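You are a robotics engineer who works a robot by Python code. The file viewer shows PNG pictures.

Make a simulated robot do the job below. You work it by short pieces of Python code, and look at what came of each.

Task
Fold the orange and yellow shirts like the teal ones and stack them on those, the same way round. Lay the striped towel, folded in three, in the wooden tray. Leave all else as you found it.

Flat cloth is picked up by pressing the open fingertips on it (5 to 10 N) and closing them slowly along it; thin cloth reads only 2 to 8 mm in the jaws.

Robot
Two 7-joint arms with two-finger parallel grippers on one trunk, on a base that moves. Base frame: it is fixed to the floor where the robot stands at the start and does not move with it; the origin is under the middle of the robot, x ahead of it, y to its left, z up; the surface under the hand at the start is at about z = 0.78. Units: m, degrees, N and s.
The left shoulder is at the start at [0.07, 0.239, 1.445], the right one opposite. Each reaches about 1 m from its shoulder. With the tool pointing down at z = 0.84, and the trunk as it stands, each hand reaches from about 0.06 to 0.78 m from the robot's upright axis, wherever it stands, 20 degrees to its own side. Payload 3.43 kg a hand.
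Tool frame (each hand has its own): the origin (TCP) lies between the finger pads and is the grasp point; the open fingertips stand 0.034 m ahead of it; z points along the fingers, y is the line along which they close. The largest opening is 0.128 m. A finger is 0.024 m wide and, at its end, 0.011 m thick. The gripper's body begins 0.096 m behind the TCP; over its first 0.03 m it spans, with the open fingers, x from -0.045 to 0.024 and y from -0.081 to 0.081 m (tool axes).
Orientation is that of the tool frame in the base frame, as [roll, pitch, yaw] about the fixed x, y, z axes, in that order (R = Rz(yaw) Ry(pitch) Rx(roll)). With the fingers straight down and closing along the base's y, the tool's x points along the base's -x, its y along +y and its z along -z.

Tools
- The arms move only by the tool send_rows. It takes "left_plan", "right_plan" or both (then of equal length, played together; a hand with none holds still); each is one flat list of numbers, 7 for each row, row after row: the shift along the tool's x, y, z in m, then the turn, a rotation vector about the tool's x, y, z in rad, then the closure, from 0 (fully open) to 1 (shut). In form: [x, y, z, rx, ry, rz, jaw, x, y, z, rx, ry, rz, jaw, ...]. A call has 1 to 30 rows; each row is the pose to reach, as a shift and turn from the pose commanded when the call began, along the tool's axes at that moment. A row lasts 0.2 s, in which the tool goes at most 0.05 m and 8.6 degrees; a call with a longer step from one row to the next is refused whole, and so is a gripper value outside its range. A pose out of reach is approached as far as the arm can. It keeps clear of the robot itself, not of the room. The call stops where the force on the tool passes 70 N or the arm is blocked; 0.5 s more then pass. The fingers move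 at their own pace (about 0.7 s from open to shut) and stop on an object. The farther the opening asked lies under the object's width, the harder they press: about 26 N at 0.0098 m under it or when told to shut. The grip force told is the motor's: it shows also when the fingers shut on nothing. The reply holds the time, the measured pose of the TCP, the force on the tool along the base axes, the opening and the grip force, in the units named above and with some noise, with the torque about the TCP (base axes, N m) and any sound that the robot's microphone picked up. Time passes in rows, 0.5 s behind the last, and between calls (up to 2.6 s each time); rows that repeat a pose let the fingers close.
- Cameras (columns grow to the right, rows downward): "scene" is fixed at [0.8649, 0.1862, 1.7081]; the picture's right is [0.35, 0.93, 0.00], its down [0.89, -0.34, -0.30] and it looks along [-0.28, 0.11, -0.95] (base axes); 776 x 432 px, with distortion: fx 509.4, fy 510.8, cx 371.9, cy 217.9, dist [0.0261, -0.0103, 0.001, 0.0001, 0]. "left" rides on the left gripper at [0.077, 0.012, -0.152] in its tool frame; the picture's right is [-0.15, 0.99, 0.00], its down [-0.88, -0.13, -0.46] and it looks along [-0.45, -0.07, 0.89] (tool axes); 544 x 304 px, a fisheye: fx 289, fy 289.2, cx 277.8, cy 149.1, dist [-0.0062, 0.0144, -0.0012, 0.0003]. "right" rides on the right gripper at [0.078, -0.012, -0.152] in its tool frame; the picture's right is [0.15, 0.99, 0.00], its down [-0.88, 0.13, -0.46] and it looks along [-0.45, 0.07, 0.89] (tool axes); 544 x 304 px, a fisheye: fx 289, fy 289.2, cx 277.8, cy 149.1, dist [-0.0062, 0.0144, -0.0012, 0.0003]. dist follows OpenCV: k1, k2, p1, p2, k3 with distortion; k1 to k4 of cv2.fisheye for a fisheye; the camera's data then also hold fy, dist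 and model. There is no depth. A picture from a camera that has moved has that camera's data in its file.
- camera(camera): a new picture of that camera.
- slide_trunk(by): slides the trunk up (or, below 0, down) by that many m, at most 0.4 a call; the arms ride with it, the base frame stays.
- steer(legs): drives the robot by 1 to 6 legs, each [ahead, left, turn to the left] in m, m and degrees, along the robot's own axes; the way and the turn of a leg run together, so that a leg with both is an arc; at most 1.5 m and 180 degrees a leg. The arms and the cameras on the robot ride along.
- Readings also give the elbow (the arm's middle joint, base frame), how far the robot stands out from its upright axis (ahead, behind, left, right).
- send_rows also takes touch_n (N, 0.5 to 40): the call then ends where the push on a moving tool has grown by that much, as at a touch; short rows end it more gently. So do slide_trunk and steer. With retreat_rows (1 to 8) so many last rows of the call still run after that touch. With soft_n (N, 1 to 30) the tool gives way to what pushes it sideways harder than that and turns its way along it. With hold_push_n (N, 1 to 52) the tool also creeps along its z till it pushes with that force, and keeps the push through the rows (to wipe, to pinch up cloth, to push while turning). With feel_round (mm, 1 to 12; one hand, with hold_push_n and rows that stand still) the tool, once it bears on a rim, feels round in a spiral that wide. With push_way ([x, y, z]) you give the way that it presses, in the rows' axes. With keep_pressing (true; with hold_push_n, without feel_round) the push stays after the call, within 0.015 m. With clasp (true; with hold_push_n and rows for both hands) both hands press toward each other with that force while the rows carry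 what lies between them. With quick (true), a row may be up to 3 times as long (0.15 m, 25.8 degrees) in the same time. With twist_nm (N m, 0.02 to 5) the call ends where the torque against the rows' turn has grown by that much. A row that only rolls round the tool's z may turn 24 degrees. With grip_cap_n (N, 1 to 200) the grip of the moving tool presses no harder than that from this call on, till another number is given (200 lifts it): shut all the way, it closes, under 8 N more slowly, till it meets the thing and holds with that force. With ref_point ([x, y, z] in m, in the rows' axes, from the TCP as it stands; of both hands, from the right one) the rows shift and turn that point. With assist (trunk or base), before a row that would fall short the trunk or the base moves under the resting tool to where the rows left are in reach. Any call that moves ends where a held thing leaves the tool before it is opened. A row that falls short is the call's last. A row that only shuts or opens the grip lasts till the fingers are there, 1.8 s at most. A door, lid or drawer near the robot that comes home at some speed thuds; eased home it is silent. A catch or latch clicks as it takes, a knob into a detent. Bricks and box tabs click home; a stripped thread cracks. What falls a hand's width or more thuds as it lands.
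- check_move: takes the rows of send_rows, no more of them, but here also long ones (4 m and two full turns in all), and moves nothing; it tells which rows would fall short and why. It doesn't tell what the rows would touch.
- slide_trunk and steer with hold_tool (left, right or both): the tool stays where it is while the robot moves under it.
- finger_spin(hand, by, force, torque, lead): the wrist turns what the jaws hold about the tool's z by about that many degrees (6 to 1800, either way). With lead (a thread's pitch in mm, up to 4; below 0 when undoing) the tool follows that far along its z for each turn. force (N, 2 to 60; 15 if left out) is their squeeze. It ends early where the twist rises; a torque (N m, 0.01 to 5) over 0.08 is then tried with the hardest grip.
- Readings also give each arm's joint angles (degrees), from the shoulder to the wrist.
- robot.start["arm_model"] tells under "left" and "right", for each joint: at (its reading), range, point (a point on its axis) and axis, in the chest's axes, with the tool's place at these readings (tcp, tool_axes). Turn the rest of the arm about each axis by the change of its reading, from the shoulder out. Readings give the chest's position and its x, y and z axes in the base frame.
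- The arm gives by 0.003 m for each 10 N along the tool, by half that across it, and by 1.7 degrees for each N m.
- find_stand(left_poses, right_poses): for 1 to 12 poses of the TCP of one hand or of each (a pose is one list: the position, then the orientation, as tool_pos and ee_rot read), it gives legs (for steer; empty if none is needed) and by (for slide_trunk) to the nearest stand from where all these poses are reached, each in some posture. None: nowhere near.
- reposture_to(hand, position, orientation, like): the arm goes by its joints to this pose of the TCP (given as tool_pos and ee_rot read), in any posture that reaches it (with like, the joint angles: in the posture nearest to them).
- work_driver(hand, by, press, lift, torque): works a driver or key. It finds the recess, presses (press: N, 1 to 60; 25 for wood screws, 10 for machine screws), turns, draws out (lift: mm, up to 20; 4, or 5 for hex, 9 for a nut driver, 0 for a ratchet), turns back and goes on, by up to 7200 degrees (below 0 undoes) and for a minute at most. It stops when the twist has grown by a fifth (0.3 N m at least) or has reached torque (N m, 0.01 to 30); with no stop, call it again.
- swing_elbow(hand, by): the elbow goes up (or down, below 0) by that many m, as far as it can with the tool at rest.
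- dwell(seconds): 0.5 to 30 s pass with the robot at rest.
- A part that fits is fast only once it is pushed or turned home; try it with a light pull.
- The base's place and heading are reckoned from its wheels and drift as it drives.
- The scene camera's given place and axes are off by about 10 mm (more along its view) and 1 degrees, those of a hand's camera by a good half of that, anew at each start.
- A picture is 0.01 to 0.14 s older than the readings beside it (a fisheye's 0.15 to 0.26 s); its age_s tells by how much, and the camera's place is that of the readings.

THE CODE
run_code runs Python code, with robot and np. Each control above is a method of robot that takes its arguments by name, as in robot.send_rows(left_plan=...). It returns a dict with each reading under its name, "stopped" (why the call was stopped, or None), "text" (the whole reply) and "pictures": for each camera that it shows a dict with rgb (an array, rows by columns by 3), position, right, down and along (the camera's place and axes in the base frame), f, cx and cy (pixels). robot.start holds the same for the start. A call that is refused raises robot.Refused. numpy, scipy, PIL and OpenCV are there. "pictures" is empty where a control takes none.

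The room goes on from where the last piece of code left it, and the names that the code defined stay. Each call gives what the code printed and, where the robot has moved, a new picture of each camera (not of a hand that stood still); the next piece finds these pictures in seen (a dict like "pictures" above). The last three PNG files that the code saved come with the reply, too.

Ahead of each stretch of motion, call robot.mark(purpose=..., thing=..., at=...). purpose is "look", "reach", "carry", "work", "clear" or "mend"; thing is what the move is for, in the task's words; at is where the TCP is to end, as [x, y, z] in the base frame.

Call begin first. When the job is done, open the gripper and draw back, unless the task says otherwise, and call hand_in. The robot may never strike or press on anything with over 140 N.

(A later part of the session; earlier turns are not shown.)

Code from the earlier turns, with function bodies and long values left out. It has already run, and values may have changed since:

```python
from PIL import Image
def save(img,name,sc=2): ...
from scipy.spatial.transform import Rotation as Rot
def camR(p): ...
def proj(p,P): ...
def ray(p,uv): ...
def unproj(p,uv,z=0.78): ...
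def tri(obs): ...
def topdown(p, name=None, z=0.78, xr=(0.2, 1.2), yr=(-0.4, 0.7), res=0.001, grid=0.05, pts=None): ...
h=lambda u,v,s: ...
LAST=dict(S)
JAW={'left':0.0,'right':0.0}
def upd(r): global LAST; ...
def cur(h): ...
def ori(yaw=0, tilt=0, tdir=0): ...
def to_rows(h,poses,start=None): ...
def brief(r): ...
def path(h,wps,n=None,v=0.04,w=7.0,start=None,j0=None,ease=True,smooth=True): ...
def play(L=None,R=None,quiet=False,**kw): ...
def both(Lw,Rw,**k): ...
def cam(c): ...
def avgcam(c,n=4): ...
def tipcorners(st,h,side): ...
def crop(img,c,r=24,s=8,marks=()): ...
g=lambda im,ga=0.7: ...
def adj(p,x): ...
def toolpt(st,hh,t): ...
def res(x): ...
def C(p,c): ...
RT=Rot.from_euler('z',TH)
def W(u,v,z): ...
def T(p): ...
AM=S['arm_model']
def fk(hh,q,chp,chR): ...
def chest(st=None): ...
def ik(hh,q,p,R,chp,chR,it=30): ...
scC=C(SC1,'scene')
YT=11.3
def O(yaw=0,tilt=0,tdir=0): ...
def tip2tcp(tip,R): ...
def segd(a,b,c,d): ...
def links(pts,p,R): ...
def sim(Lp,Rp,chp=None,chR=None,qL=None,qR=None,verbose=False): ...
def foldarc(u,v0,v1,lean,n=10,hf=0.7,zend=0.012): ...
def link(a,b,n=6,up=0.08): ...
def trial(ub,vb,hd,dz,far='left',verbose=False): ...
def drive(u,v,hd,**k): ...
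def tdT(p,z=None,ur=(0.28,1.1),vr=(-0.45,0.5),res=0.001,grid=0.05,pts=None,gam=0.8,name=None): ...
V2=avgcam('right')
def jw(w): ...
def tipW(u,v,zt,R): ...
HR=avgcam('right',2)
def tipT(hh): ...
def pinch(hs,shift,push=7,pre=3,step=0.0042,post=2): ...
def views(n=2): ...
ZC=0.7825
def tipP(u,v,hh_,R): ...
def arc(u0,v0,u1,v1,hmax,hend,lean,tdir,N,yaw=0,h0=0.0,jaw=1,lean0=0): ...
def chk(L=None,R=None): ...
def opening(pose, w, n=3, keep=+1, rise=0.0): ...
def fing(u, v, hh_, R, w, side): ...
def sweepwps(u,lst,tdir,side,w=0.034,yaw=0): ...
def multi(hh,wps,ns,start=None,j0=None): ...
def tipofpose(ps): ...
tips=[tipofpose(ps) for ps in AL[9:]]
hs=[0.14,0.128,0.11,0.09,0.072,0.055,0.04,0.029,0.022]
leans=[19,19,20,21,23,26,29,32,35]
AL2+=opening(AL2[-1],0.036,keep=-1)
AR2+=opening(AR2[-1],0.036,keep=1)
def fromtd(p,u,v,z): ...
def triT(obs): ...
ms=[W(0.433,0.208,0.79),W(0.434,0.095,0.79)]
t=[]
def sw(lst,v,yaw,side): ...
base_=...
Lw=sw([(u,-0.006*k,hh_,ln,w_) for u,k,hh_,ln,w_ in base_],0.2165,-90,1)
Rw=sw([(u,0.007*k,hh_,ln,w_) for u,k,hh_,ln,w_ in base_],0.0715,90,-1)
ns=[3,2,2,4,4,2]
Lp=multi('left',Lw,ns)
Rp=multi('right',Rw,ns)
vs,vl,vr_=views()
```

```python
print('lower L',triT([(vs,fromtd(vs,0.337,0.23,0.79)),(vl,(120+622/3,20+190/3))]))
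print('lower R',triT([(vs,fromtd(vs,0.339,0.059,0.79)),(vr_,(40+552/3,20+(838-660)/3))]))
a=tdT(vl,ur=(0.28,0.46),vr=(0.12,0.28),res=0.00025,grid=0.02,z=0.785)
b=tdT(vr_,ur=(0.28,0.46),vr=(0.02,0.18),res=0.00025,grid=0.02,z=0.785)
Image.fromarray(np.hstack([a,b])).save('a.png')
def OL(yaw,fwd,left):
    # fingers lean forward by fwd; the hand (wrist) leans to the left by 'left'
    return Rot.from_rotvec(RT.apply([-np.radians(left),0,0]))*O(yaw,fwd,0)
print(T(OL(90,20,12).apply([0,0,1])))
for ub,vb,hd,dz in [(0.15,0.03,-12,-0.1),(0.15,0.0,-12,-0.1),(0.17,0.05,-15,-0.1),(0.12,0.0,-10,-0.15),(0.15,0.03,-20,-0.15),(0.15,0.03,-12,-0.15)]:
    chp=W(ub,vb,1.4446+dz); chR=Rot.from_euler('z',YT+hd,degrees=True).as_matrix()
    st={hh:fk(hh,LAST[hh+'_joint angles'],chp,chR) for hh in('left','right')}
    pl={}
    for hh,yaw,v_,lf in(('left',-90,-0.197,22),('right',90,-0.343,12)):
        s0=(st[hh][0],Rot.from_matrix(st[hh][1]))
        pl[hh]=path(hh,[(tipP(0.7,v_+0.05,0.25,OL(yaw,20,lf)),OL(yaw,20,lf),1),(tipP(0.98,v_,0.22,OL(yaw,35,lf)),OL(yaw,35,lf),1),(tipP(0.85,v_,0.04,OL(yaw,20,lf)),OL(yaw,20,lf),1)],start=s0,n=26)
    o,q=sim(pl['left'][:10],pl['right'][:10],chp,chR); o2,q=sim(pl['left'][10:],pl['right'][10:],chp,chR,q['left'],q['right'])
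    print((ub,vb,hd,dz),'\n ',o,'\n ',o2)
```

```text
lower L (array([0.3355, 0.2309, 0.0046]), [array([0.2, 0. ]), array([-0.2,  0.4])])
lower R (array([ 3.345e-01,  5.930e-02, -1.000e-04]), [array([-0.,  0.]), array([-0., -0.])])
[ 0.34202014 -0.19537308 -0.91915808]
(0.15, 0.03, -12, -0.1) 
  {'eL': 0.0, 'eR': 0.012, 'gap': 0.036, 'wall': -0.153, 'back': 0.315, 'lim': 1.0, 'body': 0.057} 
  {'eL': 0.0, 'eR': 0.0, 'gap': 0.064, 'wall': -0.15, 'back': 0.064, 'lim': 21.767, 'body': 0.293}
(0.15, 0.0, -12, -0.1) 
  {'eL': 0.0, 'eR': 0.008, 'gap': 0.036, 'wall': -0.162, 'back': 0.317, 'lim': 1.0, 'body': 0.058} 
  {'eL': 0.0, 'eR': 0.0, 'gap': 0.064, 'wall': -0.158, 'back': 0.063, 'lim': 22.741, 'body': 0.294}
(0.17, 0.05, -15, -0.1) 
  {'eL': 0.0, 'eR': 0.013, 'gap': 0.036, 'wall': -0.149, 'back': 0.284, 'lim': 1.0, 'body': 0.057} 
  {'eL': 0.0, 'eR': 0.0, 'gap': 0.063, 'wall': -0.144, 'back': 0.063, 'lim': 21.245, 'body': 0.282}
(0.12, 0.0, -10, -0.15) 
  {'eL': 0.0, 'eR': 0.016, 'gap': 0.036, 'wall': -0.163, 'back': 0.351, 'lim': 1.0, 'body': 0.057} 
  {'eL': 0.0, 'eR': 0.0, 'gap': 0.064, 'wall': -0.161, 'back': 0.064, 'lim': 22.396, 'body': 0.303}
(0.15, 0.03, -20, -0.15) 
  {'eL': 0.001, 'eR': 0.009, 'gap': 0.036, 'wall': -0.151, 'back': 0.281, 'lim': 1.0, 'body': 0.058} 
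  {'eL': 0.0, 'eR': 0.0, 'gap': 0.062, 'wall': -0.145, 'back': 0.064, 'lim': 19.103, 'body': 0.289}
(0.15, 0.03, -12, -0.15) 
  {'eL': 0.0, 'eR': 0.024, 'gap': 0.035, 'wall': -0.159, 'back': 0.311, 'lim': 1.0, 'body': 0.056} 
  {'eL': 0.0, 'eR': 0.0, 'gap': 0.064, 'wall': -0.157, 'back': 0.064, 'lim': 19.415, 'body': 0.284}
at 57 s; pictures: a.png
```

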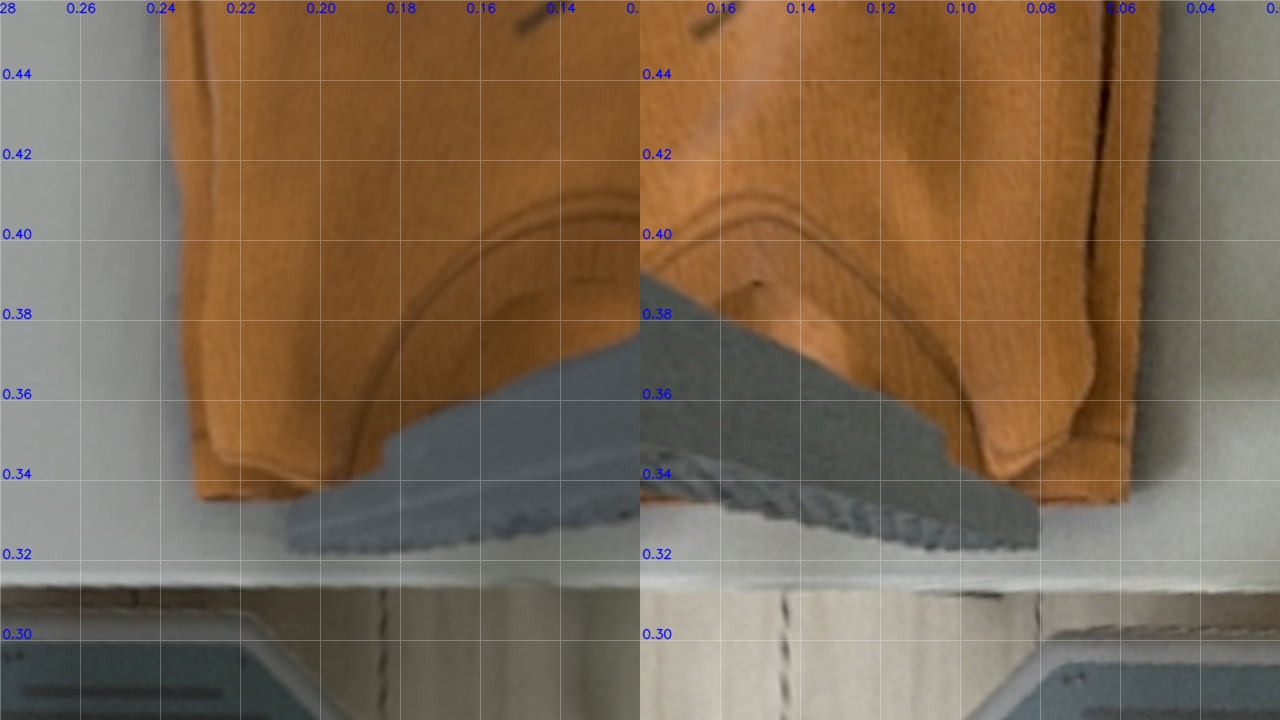

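```python
def worst(hh,p,R,chp,chR):
    # farthest right that the elbow's centre could be for this pose
    sh=chp+chR@np.array(AM[hh]['point'][1]); wr=p-R.apply([0,0,0.236]); d=np.linalg.norm(wr-sh); a_,b_=0.43,0.338
    x_=(d*d+a_*a_-b_*b_)/(2*d); r_=np.sqrt(max(a_*a_-x_*x_,0)); e=(wr-sh)/d
    return T(sh+e*x_)[1]-r_*np.sqrt(1-T(e)[1]**2),d
def carrywps(hh,vs_=-0.27):
    yaw,dv,lf=(-90,0.07,20) if hh=='left' else (90,-0.07,11)
    f=lambda u,v,h_,fw,l:(tipP(u,v+dv,h_,OL(yaw,fw,l)),OL(yaw,fw,l),1)
    return [f(0.75,-0.02,0.26,22,lf*0.6),f(0.93,-0.16,0.25,32,lf),f(0.99,vs_,0.21,35,lf),f(0.95,vs_,0.15,30,lf),f(0.85,vs_,0.04,20,lf)]
for ub,vb,hd,dz in [(0.16,0.18,-25,-0.15),(0.17,0.2,-25,-0.15),(0.17,0.2,-28,-0.12),(0.18,0.2,-22,-0.1),(0.19,0.22,-27,-0.15)]:
    chp=W(ub,vb,1.4446+dz); chR=Rot.from_euler('z',YT+hd,degrees=True).as_matrix()
    c0,Rc0=chest()
    pl={};qq={}
    for hh,yaw,v_ in(('left',-90,0.215),('right',90,0.075)):
        R_=O(yaw,10,0); p_=tipP(0.52,v_,0.22,R_)
        qq[hh],e,_=ik(hh,LAST[hh+'_joint angles'],p_,R_,c0,Rc0,it=60)
        st_=fk(hh,qq[hh],chp,chR)
        pl[hh]=multi(hh,carrywps(hh),[8,7,4,3,4],start=(st_[0],Rot.from_matrix(st_[1])))
    o,q=sim(pl['left'],pl['right'],chp,chR,qq['left'],qq['right'])
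    ww=np.array([worst('right',p_,R_,chp,chR) for p_,R_,_ in pl['right']])
    print((ub,vb,hd,dz),o,'\n   worst',ww[::3,0].round(2),ww[-1].round(3),'dmax',ww[:,1].max().round(3))
```

```text
(0.16, 0.18, -25, -0.15) {'eL': 0.0, 'eR': 0.0, 'gap': 0.04, 'wall': 0.005, 'back': 0.053, 'lim': 13.775, 'body': 0.257} 
   worst [-0.38 -0.35 -0.34 -0.33 -0.32 -0.3  -0.25 -0.28 -0.31] [-0.326  0.715] dmax 0.761
(0.17, 0.2, -25, -0.15) {'eL': 0.0, 'eR': 0.0, 'gap': 0.04, 'wall': 0.015, 'back': 0.053, 'lim': 14.982, 'body': 0.257} 
   worst [-0.36 -0.35 -0.34 -0.32 -0.31 -0.3  -0.25 -0.28 -0.31] [-0.319  0.713] dmax 0.758
(0.17, 0.2, -28, -0.12) {'eL': 0.0, 'eR': 0.028, 'gap': 0.04, 'wall': 0.013, 'back': 0.053, 'lim': 1.0, 'body': 0.256} 
   worst [-0.37 -0.34 -0.33 -0.31 -0.3  -0.28 -0.19 -0.23 -0.27] [-0.288  0.735] dmax 0.775
(0.18, 0.2, -22, -0.1) {'eL': 0.0, 'eR': 0.0, 'gap': 0.04, 'wall': 0.015, 'back': 0.053, 'lim': 15.898, 'body': 0.255} 
   worst [-0.35 -0.35 -0.34 -0.34 -0.33 -0.31 -0.28 -0.29 -0.32] [-0.324  0.71 ] dmax 0.744
(0.19, 0.22, -27, -0.15) {'eL': 0.0, 'eR': 0.0, 'gap': 0.04, 'wall': 0.015, 'back': 0.053, 'lim': 14.568, 'body': 0.254} 
   worst [-0.35 -0.34 -0.33 -0.32 -0.31 -0.29 -0.25 -0.27 -0.3 ] [-0.31   0.711] dmax 0.755
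at 57 s; pictures: none, as the robot has not moved
```

```python
HRc=C(HR,'right')
save(g(HR['rgb'][0:130,40:544]),'a.png',3)
print('feet',T(unproj(HRc,[(384,57),(164,27)],0.0)).round(3))
tdT(HRc,z=0.0,ur=(-0.1,0.6),vr=(-0.55,0.65),name='b.png')
tdT(vr_,z=0.2,ur=(-0.35,0.45),vr=(-0.25,0.55),name='c.png')
```

```text
feet [[ 0.354  0.411  0.   ]
 [ 0.356 -0.391  0.   ]]
at 57 s; pictures: a.png, b.png, c.png
```

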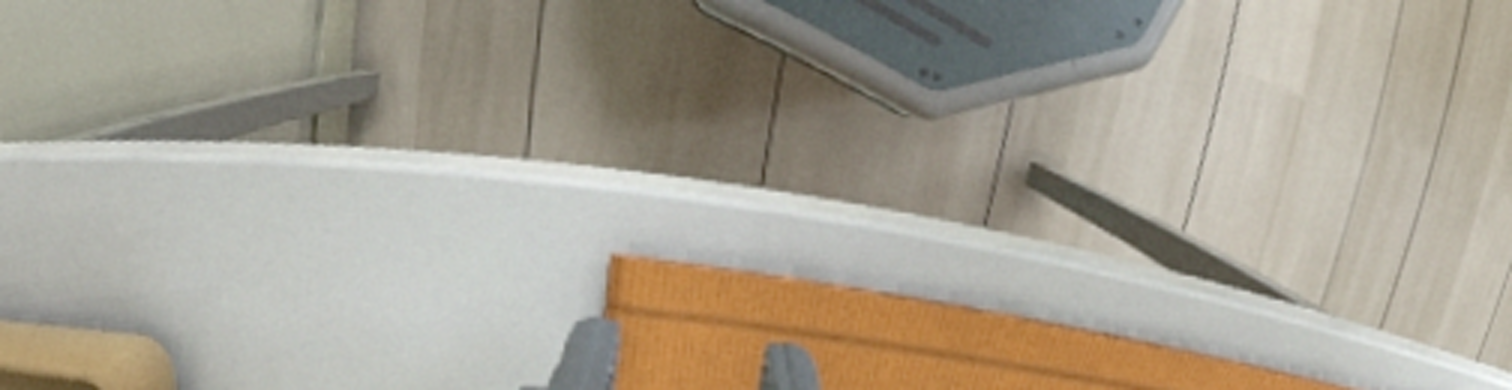

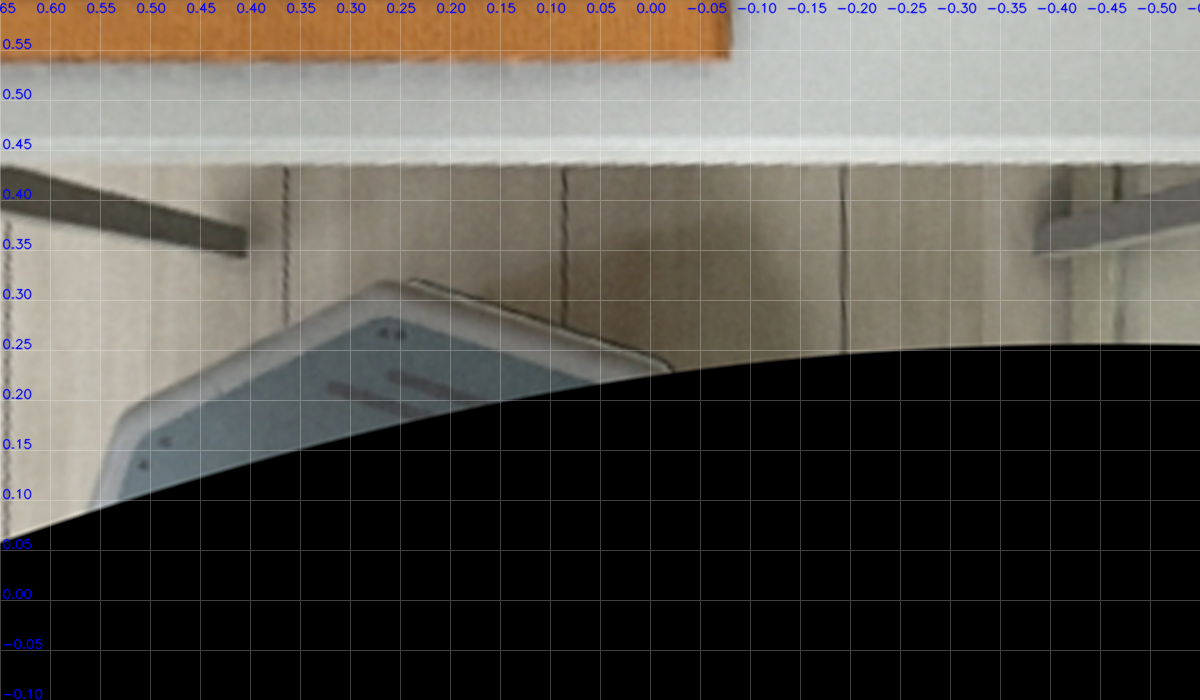

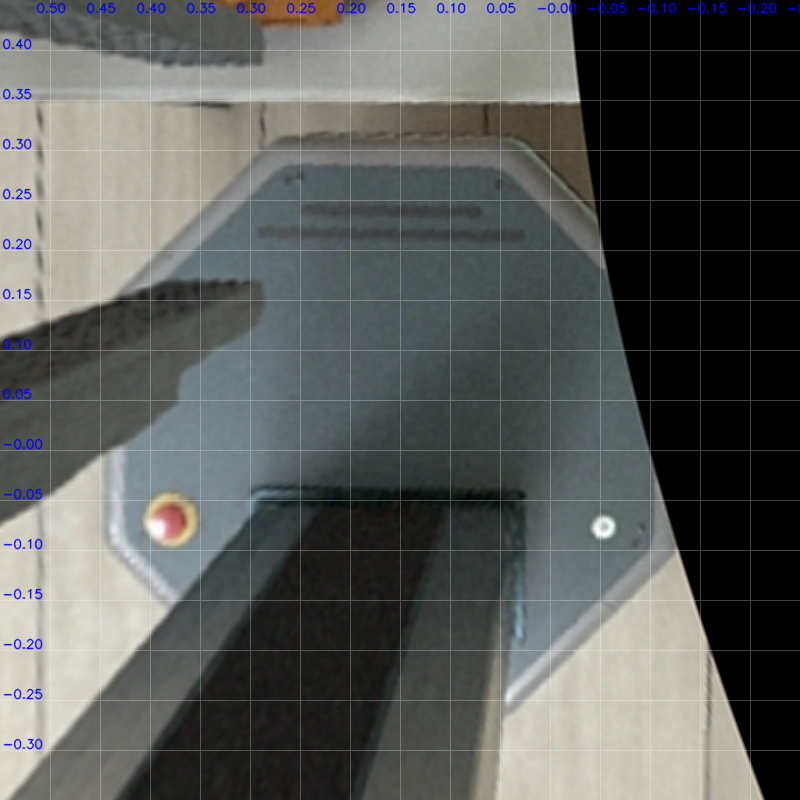

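```python
w0=0.05
def scoop_pose(hh,uf,v,hf,ln,w_,jaw=None):
    yaw,side=(-90,1) if hh=='left' else (90,-1)
    R=O(yaw,ln,0); return (fing(uf,v,hf,R,w_,side),R,jw(w_) if jaw is None else jaw)
GV={'left':0.216,'right':0.076}
P={hh:multi(hh,[scoop_pose(hh,0.389,GV[hh],0.04,5,w0),scoop_pose(hh,0.389,GV[hh],0.009,5,w0)],[3,3]) for hh in GV}
robot.mark(purpose='reach',thing='orange shirt',at=list(P['left'][-1][0]))
r=play(P['left'],P['right']); print(tipT('left'),tipT('right'))
vs,vl,vr_=views(1)
save(g(np.vstack([vl['rgb'][40:200,160:440],vr_['rgb'][40:200,100:380]])),'b.png',4)
```

```text
t=58.8 stop=None
 L p=[0.3119, 0.2824, 0.8239] rot=[175.0, -0.2, 101.0] F=[0.8, 0.8, 2.3] w=0.0502 g=0.2 q=[64.7, 21.7, -112.4, 133.4, 46.7, -87.8, 28.7] el=[0.364, 0.603, 1.109]
 R p=[0.3387, 0.1454, 0.8237] rot=[-175.1, -0.1, -78.4] F=[0.7, 0.0, 2.4] w=0.0505 g=0.0 q=[73.0, 19.5, -122.0, 134.1, 47.0, -79.5, 34.1] el=[0.5241, -0.106, 1.158]
[0.36415278 0.21591269 0.01302959] [0.3635292  0.07617049 0.01282431]
at 59 s; pictures: scene, right, left, b.png
```

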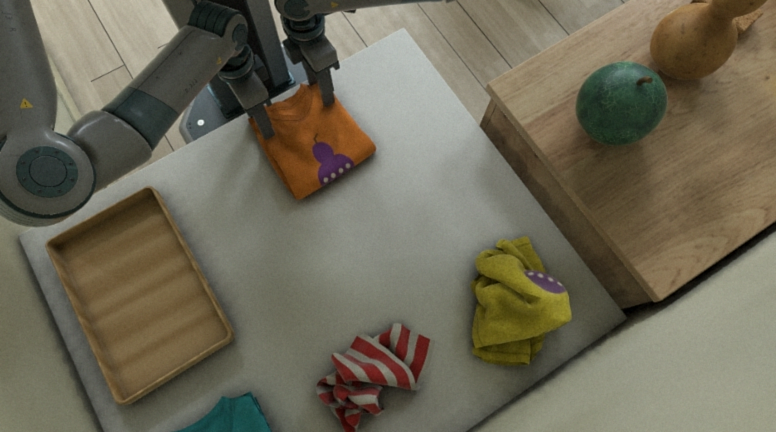

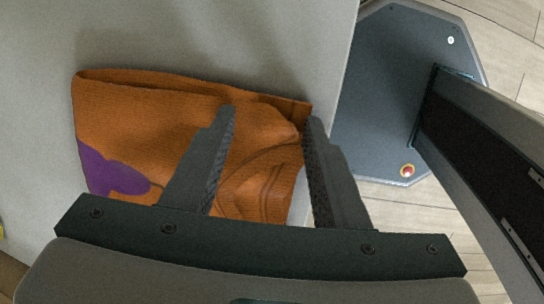

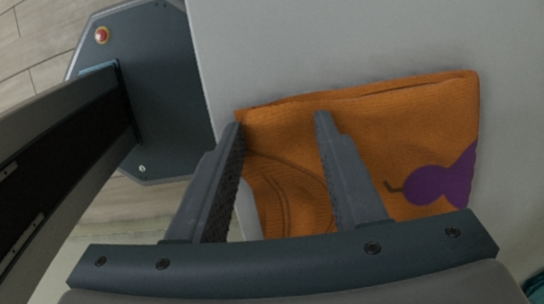

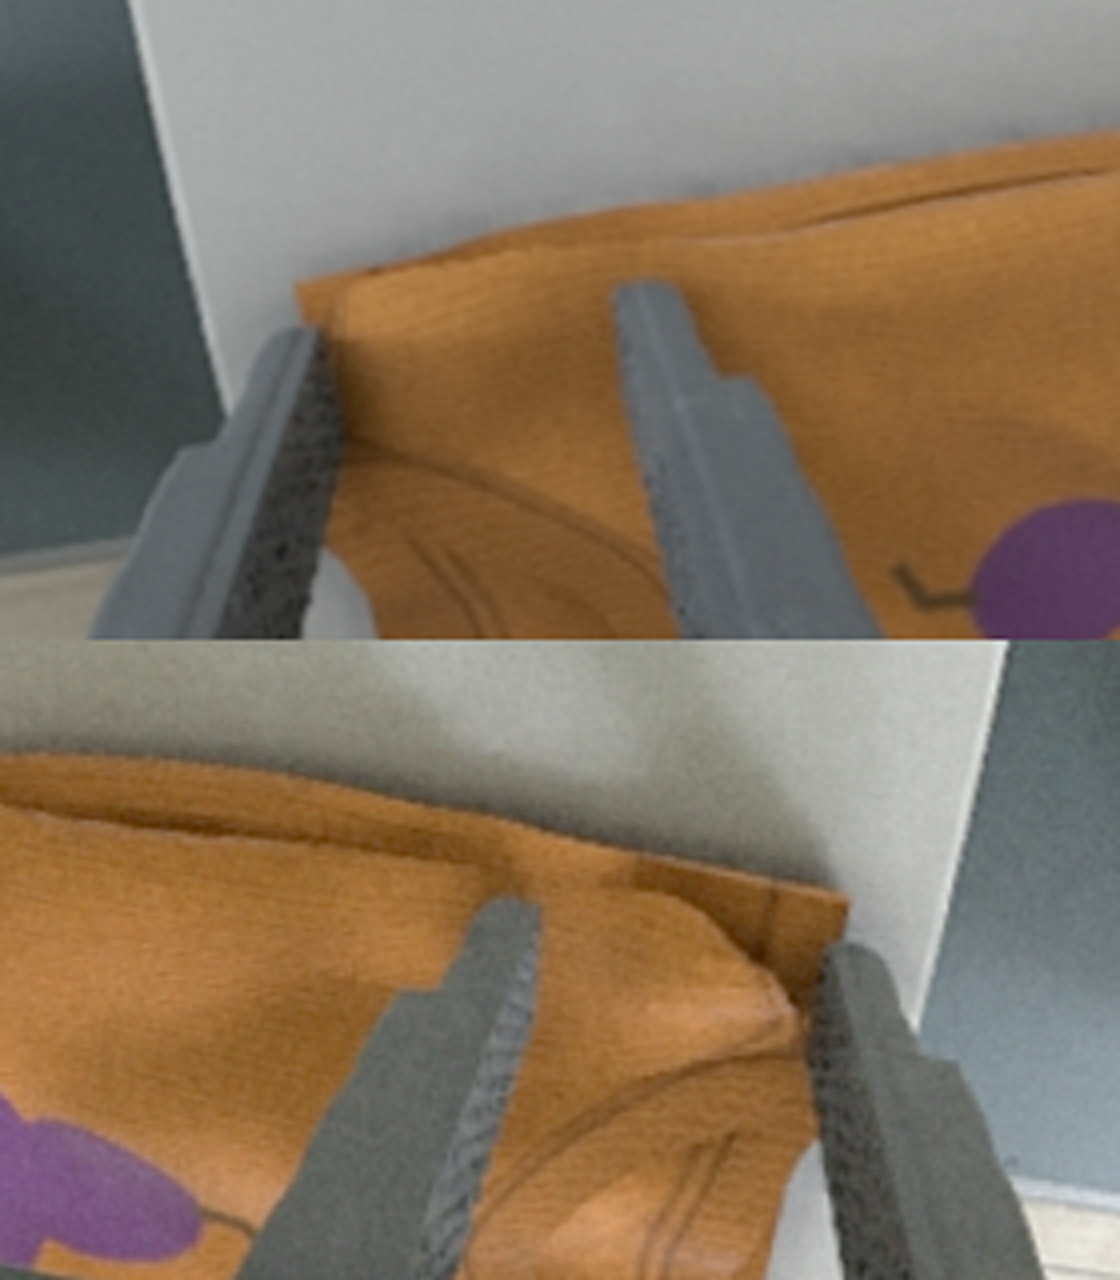

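```python
def scoop(hs,ws=(0.046,0.042,0.038,0.034,0.030,0.026,0.022,0.018,0.014),lean1=12,push=8,pre=3,lean0=5):
    pl={}
    for hh in hs:
        yaw,side=(-90,1) if hh=='left' else (90,-1)
        p,R=cur(hh); w0=LAST[hh+'_gripper_width']
        ft=T(p+R.apply([0,side*w0/2,0.034]))-[0,0,ZC]
        pl[hh]=[(p,R,JAW[hh])]*pre
        for w_ in ws:
            f=(w0-w_)/(w0-0.01); pl[hh].append(scoop_pose(hh,ft[0],ft[1],ft[2],lean0+(lean1-lean0)*f**1.5,w_))
        pl[hh]+=[scoop_pose(hh,ft[0],ft[1],ft[2],lean1,0.009,jaw=1)]*2
    return play(pl.get('left'),pl.get('right'),hold_push_n=push)
robot.mark(purpose='work',thing='orange shirt',at=list(scoop_pose('left',0.389,0.216,0.009,12,0.009)[0]))
r=scoop(['left','right']); print(tipT('left'),tipT('right'))
vs,vl,vr_=views(2)
save(g(np.vstack([vl['rgb'][40:200,160:440],vr_['rgb'][40:200,100:380]])),'b.png',4)
tdT(vs,name='a.png',ur=(0.25,0.65),vr=(-0.05,0.35),res=0.0004,z=0.79)
```

```text
t=62.3 stop=None
 L p=[0.3274, 0.2846, 0.8225] rot=[168.2, 0.2, 101.2] F=[-2.0, -0.7, 7.5] w=0.0112 g=25.8 q=[64.2, 21.1, -114.1, 133.9, 39.2, -91.1, 30.8] el=[0.364, 0.598, 1.104]
 R p=[0.3545, 0.1497, 0.8228] rot=[-168.1, 0.3, -78.8] F=[-2.2, 0.7, 7.4] w=0.0106 g=24.1 q=[72.1, 18.8, -123.2, 134.7, 39.6, -84.0, 37.1] el=[0.522, -0.1009, 1.151]
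[0.38377216 0.21480186 0.01221871] [0.38397227 0.07749707 0.01253115]
at 62 s; pictures: scene, right, left, b.png, a.png
```

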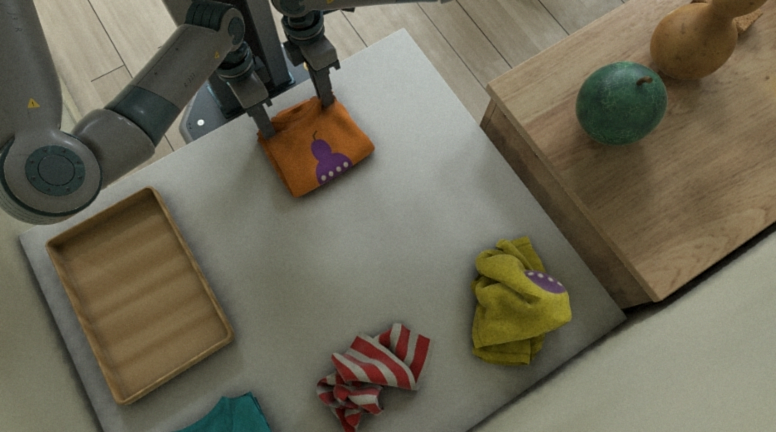

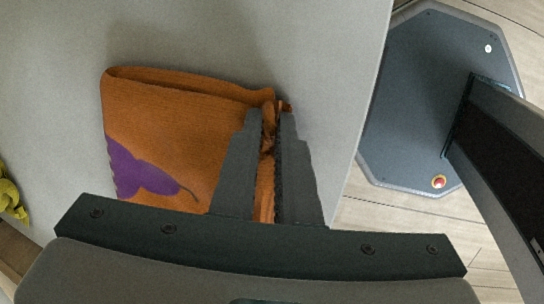

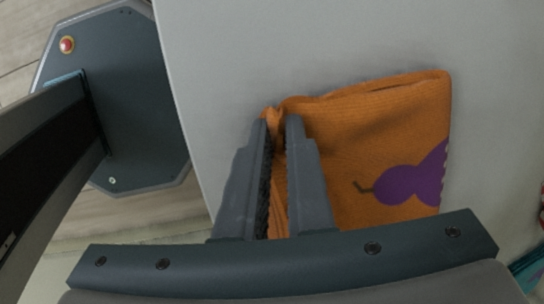

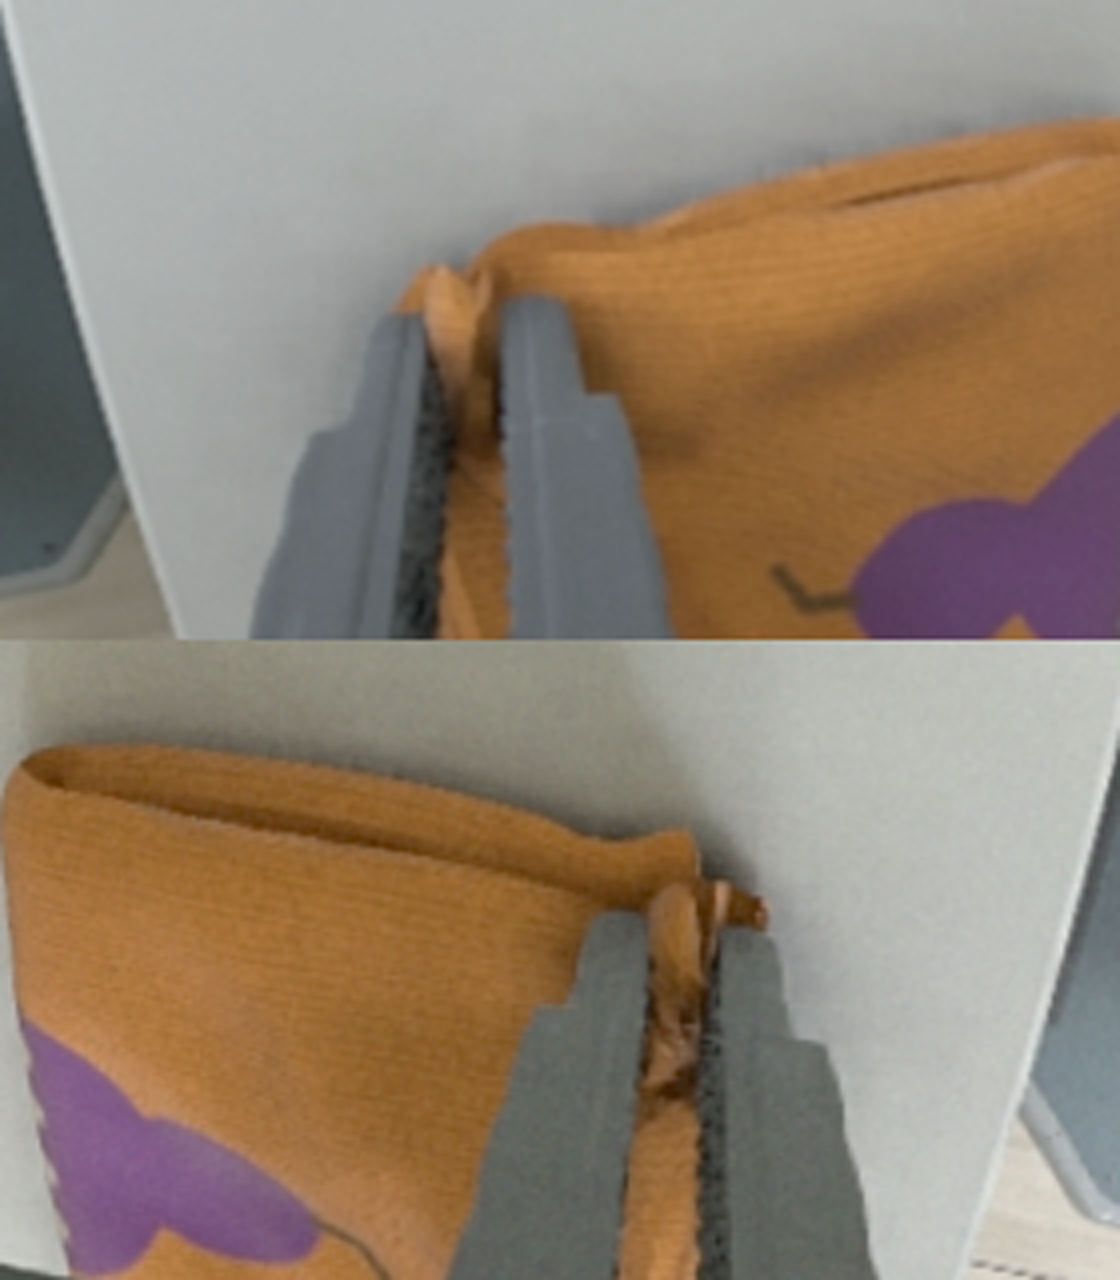

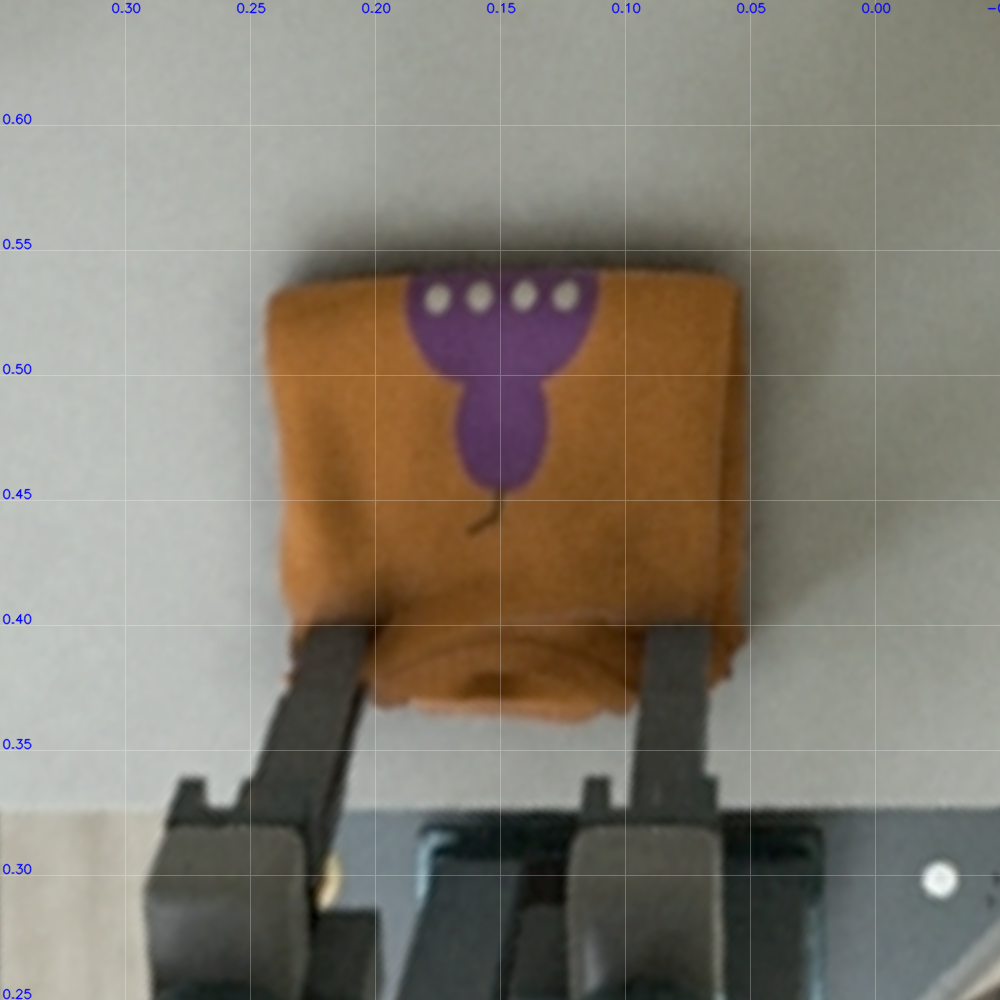

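```python
GV={'left':0.2152,'right':0.077}
def hp(hh,u,v,h_,fw,lf=0,jaw=1):
    R=OL(-90 if hh=='left' else 90,fw,lf); return (tipP(u,v,h_,R),R,jaw)
P={hh:multi(hh,[hp(hh,0.392,GV[hh],0.04,12),hp(hh,0.425,GV[hh],0.095,10)],[2,3]) for hh in GV}
robot.mark(purpose='carry',thing='orange shirt',at=list(hp('left',0.86,-0.2,0.035,20)[0]))
chk(P['left'],P['right'])
r=play(P['left'],P['right'])
vs,vl,vr_=views(2)
save(g(np.vstack([vl['rgb'][20:220,160:480],vr_['rgb'][20:220,60:380]])),'b.png',3)
save(g(vs['rgb'][70:210,235:390]),'a.png',6)
```

```text
every row is in reach
t=64.2 stop=None
 L p=[0.3702, 0.2936, 0.9088] rot=[170.2, -0.1, 101.3] F=[-0.2, -0.1, -0.2] w=0.0102 g=25.4 q=[73.9, 23.2, -104.5, 136.4, 55.9, -91.5, 26.5] el=[0.386, 0.616, 1.175]
 R p=[0.396, 0.1576, 0.909] rot=[-169.8, -0.5, -78.6] F=[0.7, 0.6, -0.1] w=0.0102 g=23.8 q=[83.6, 21.0, -115.2, 137.3, 56.3, -82.2, 31.6] el=[0.542, -0.112, 1.235]
at 64 s; pictures: scene, right, left, b.png, a.png
```

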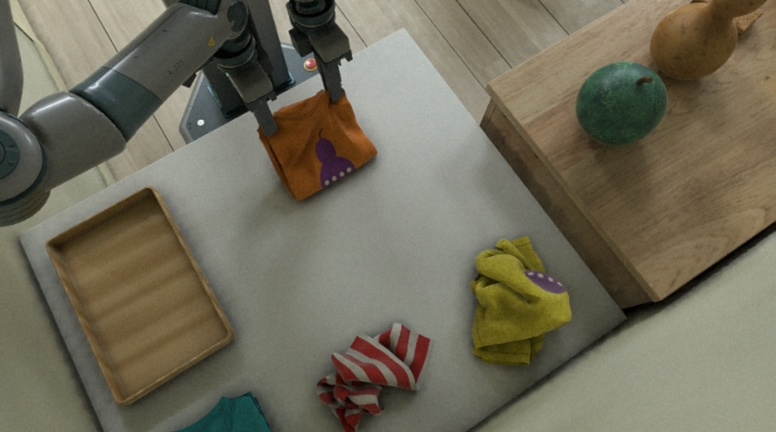

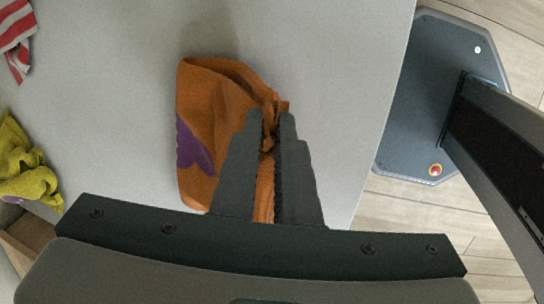

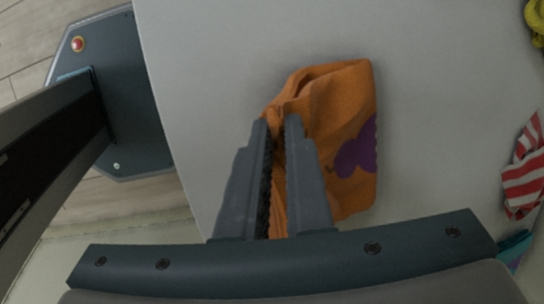

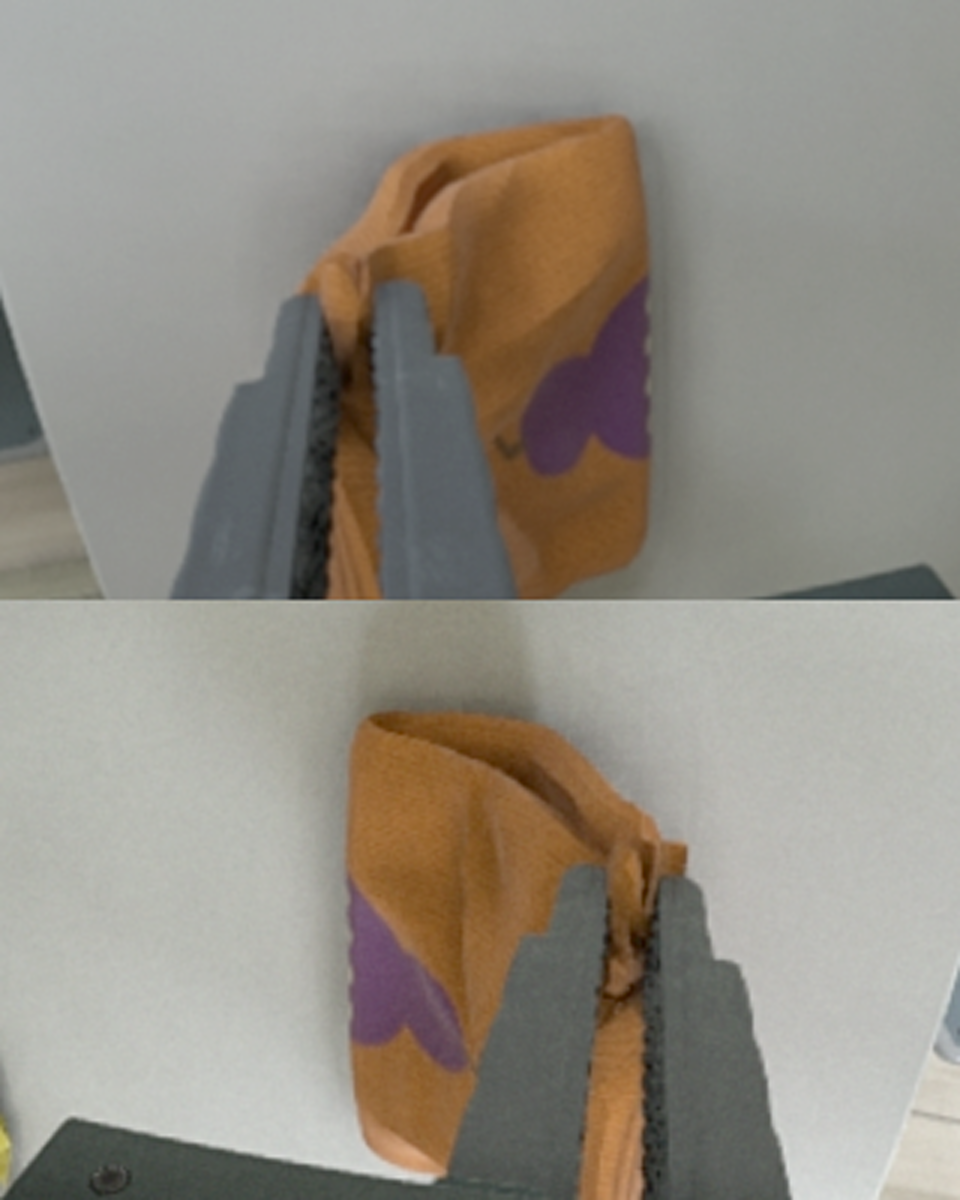

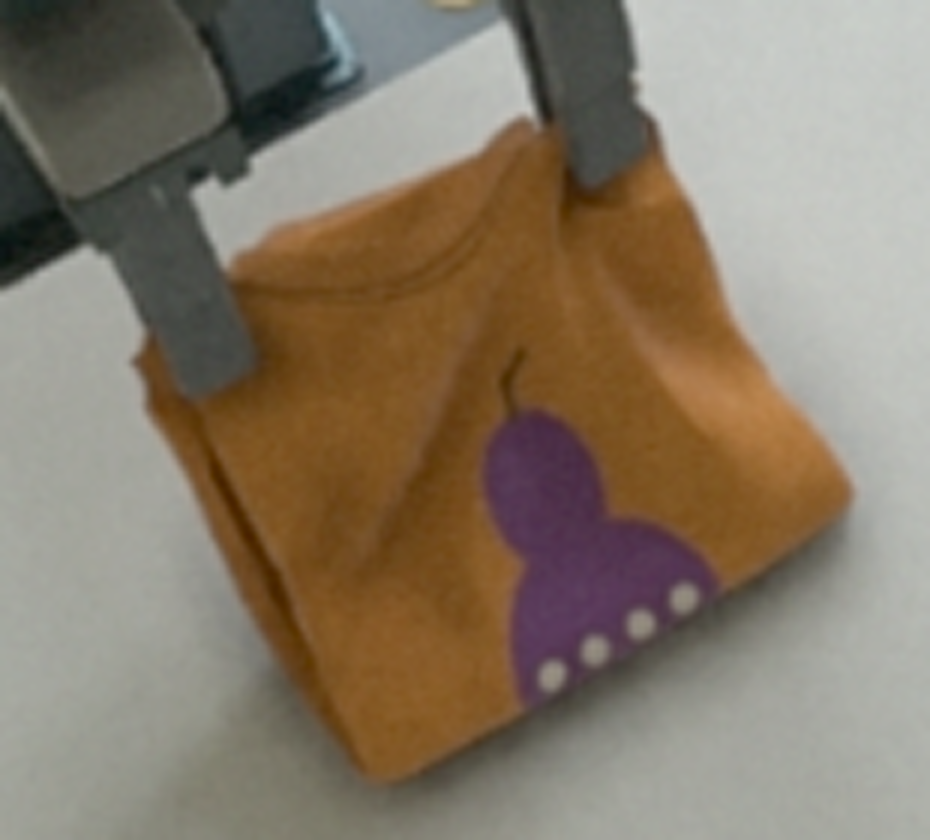

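```python
P={hh:multi(hh,[hp(hh,0.50,GV[hh],0.17,12),hp(hh,0.60,GV[hh],0.235,18),hp(hh,0.72,GV[hh],0.255,25)],[3,4,5]) for hh in GV}
chk(P['left'],P['right']); print(sim(P['left'],P['right'])[0])
r=play(P['left'],P['right']); print('right elbow',T(r['right_elbow']).round(3))
def swing_model(hh,q,dz,chp,chR):
    q=np.array(q,float); p,Rm,pts,_=fk(hh,q,chp,chR); R=Rot.from_matrix(Rm); z0=pts[3][2]
    for _ in range(400):
        tcp,Rt,pts,axs=fk(hh,q,chp,chR)
        if abs(pts[3][2]-z0)>=abs(dz): break
        J=np.vstack([np.cross(axs,tcp-pts).T,0.3*axs.T]); nv=np.linalg.svd(J)[2][-1]
        dzq=np.array([np.cross(axs[i],pts[3]-pts[i])[2] if i<3 else 0 for i in range(7)])@nv
        q+=nv*np.sign(dzq)*np.sign(dz)*1.0
        q,e,pts=ik(hh,q,p,R,chp,chR)
    return q,pts
def standpose(ub,vb,hd,z=None):
    return W(ub,vb,LAST['chest position'][2] if z is None else z),Rot.from_euler('z',YT+hd,degrees=True).as_matrix()
def laywps(hh,vs_=-0.27):
    dv,lf=(0.069,18) if hh=='left' else (-0.069,11)
    return [hp(hh,0.93,vs_+0.05+dv,0.24,32,lf*0.8),hp(hh,0.995,vs_+dv,0.20,35,lf),hp(hh,0.95,vs_+dv,0.15,30,lf),hp(hh,0.85,vs_+dv,0.04,20,lf)]
for dzE in(0,-0.12,-0.18,-0.24):
    qR,pts=swing_model('right',LAST['right_joint angles'],dzE,*chest())
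    chp,chR=standpose(0.15,0.125,-20)
    qq={'left':LAST['left_joint angles'],'right':qR};pl={}
    for hh in qq:
        st_=fk(hh,qq[hh],chp,chR); pl[hh]=multi(hh,laywps(hh),[6,4,3,4],start=(st_[0],Rot.from_matrix(st_[1])))
    o,q=sim(pl['left'],pl['right'],chp,chR,qq['left'],qq['right'])
    print(dzE,qR.round(),'elbow after drive',T(st_[2][3]).round(3),o,'end',q['right'].round(),T(fk('right',q['right'],chp,chR)[2][3]).round(3))
```

```text
every row is in reach
{'eL': 0.0, 'eR': 0.0, 'gap': 0.037, 'wall': 0.12, 'back': 0.321, 'lim': 8.736, 'body': 0.183}
t=69.0 stop=None
 L p=[0.6482, 0.3496, 1.0687] rot=[154.8, -0.2, 101.4] F=[0.4, 0.4, -0.6] w=0.0099 g=25.0 q=[92.0, 25.2, -94.4, 105.6, 65.4, -82.8, -6.6] el=[0.396, 0.631, 1.307]
 R p=[0.677, 0.2126, 1.0679] rot=[-155.0, 0.2, -78.9] F=[0.3, 1.2, 1.1] w=0.0099 g=22.2 q=[99.9, 24.6, -105.3, 105.3, 70.2, -73.2, -4.8] el=[0.539, -0.137, 1.357]
right elbow [ 0.502 -0.24   1.357]
0 [ 100.   25. -105.  105.   70.  -73.   -5.] elbow after drive [ 0.451 -0.401  1.358] {'eL': 0.0, 'eR': 0.0, 'gap': 0.04, 'wall': -0.03, 'back': 0.048, 'lim': 25.05, 'body': 0.36} end [  81.   21. -112.   63.   71.  -51.  -57.] [ 0.466 -0.378  1.219]
-0.12 [ 81.  25. -79. 105.  59. -93. -14.] elbow after drive [ 0.448 -0.405  1.237] {'eL': 0.0, 'eR': 0.0, 'gap': 0.041, 'wall': -0.034, 'back': 0.048, 'lim': 25.05, 'body': 0.36} end [ 69.  22. -87.  63.  56. -63. -64.] [ 0.442 -0.381  1.154]
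-0.18 [  71.   22.  -65.  105.   51. -103.  -21.] elbow after drive [ 0.448 -0.385  1.175] {'eL': 0.0, 'eR': 0.0, 'gap': 0.041, 'wall': -0.014, 'back': 0.048, 'lim': 16.434, 'body': 0.36} end [ 62.  21. -72.  63.  47. -70. -69.] [ 0.432 -0.369  1.116]
-0.24 [  62.   17.  -52.  105.   42. -112.  -30.] elbow after drive [ 0.447 -0.349  1.117] {'eL': 0.0, 'eR': 0.0, 'gap': 0.041, 'wall': 0.016, 'back': 0.048, 'lim': 4.896, 'body': 0.351} end [ 51.  14. -42.  63.  26. -80. -84.] [ 0.421 -0.317  1.048]
at 69 s; pictures: scene, right, left
```

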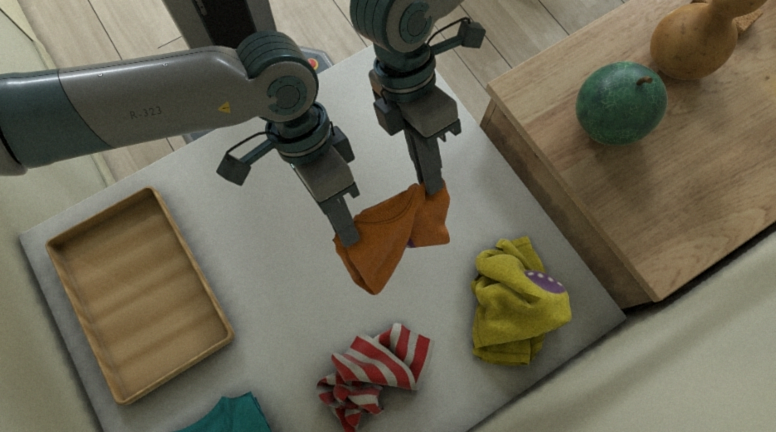

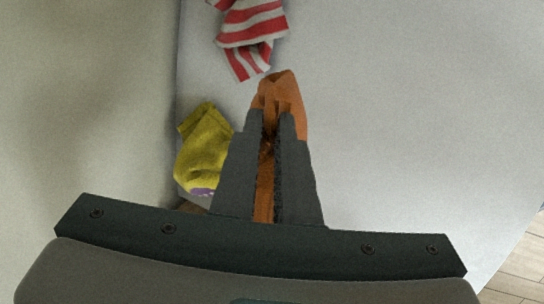

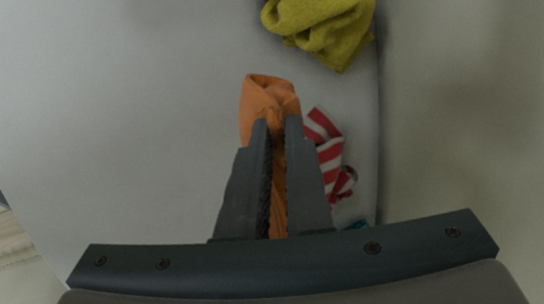

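```python
vs,vl,vr_=views(2)
print('bottom L',triT([(vs,(449,242)),(vl,(247,74))]))
print('bottom R',triT([(vs,(377,293)),(vr_,(291,70))]))
V2c=C(V2,'right')
print('towel top',triT([(scC,fromtd(scC,0.945,0.06,0.778)),(V2c,fromtd(V2c,0.955,0.07,0.778))]), triT([(scC,fromtd(scC,0.824,0.018,0.778)),(V2c,fromtd(V2c,0.82,0.018,0.778))]))
save(g(vs['rgb'][160:310,310:480]),'a.png',6)
save(g(np.hstack([vl['rgb'][50:180,210:340],vr_['rgb'][50:180,210:340]])),'b.png',5)
P={hh:multi(hh,[hp(hh,0.84,GV[hh],0.265,36)],[4]) for hh in GV}
o,q1=sim(P['left'],P['right']); print(o,q1['right'].round())
for st3 in[(0.15,0.125,-20),(0.16,0.115,-15),(0.15,0.125,-16)]:
  for dzE in(-0.2,-0.26):
    qR,pts=swing_model('right',q1['right'],dzE,*chest())
    chp,chR=standpose(*st3)
    qq={'left':q1['left'],'right':qR};pl={}
    for hh in qq:
        st_=fk(hh,qq[hh],chp,chR); pl[hh]=multi(hh,laywps(hh)[1:],[7,3,4],start=(st_[0],Rot.from_matrix(st_[1])))
    o,q=sim(pl['left'],pl['right'],chp,chR,qq['left'],qq['right'])
    print(st3,dzE,qR.round(),'elbow after drive',T(st_[2][3]).round(3),o,'end',q['right'].round(),T(fk('right',q['right'],chp,chR)[2][3]).round(3))
```

```text
bottom L (array([0.769 , 0.2333, 0.0728]), [array([-6.7, -1.5]), array([ 5.3, -7.3])])
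bottom R (array([0.7849, 0.0823, 0.0479]), [array([-3. ,  3.1]), array([0.1, 5.1])])
towel top (array([0.9434, 0.0601, 0.0116]), [array([ 0.3, -0.7]), array([-0.6,  0.3])]) (array([ 0.8228,  0.019 , -0.0093]), [array([ 0.2, -0.7]), array([-0.7,  0.4])])
{'eL': 0.0, 'eR': 0.0, 'gap': 0.038, 'wall': 0.137, 'back': 0.203, 'lim': 34.882, 'body': 0.399} [  97.   20. -106.   88.   61.  -65.  -12.]
(0.15, 0.125, -20) -0.2 [ 66.  15. -55.  88.  32. -94. -39.] elbow after drive [ 0.468 -0.337  1.141] {'eL': 0.0, 'eR': 0.0, 'gap': 0.039, 'wall': 0.014, 'back': 0.048, 'lim': 25.045, 'body': 0.359} end [ 58.  20. -62.  63.  40. -73. -74.] [ 0.426 -0.356  1.092]
(0.15, 0.125, -20) -0.26 [  56.    5.  -36.   88.   16. -101.  -54.] elbow after drive [ 0.469 -0.271  1.08 ] {'eL': 0.0, 'eR': 0.0, 'gap': 0.039, 'wall': 0.016, 'back': 0.048, 'lim': 21.392, 'body': 0.348} end [ 50.  13. -41.  63.  25. -80. -84.] [ 0.421 -0.314  1.046]
TOO FAST right 0.0497 2.6
(0.16, 0.115, -15) -0.2 [ 66.  15. -55.  88.  32. -94. -39.] elbow after drive [ 0.517 -0.317  1.141] {'eL': 0.0, 'eR': 0.0, 'gap': 0.04, 'wall': -0.019, 'back': 0.047, 'lim': 18.981, 'body': 0.34} end [ 55.  28. -61.  73.  40. -76. -68.] [ 0.434 -0.389  1.085]
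TOO FAST right 0.0497 2.6
(0.16, 0.115, -15) -0.26 [  56.    5.  -36.   88.   16. -101.  -54.] elbow after drive [ 0.512 -0.252  1.08 ] {'eL': 0.0, 'eR': 0.0, 'gap': 0.04, 'wall': 0.016, 'back': 0.047, 'lim': 18.981, 'body': 0.34} end [ 45.  20. -38.  73.  26. -84. -80.] [ 0.426 -0.341  1.029]
TOO FAST right 0.0511 2.7
(0.15, 0.125, -16) -0.2 [ 66.  15. -55.  88.  32. -94. -39.] elbow after drive [ 0.499 -0.313  1.141] {'eL': 0.0, 'eR': 0.0, 'gap': 0.04, 'wall': -0.002, 'back': 0.048, 'lim': 17.618, 'body': 0.338} end [ 56.  26. -61.  68.  41. -75. -71.] [ 0.43  -0.372  1.089]
TOO FAST right 0.0511 2.7
(0.15, 0.125, -16) -0.26 [  56.    5.  -36.   88.   16. -101.  -54.] elbow after drive [ 0.496 -0.248  1.08 ] {'eL': 0.0, 'eR': 0.0, 'gap': 0.04, 'wall': 0.016, 'back': 0.048, 'lim': 17.618, 'body': 0.338} end [ 48.  19. -38.  68.  26. -82. -82.] [ 0.423 -0.327  1.037]
at 70 s; pictures: a.png, b.png
```

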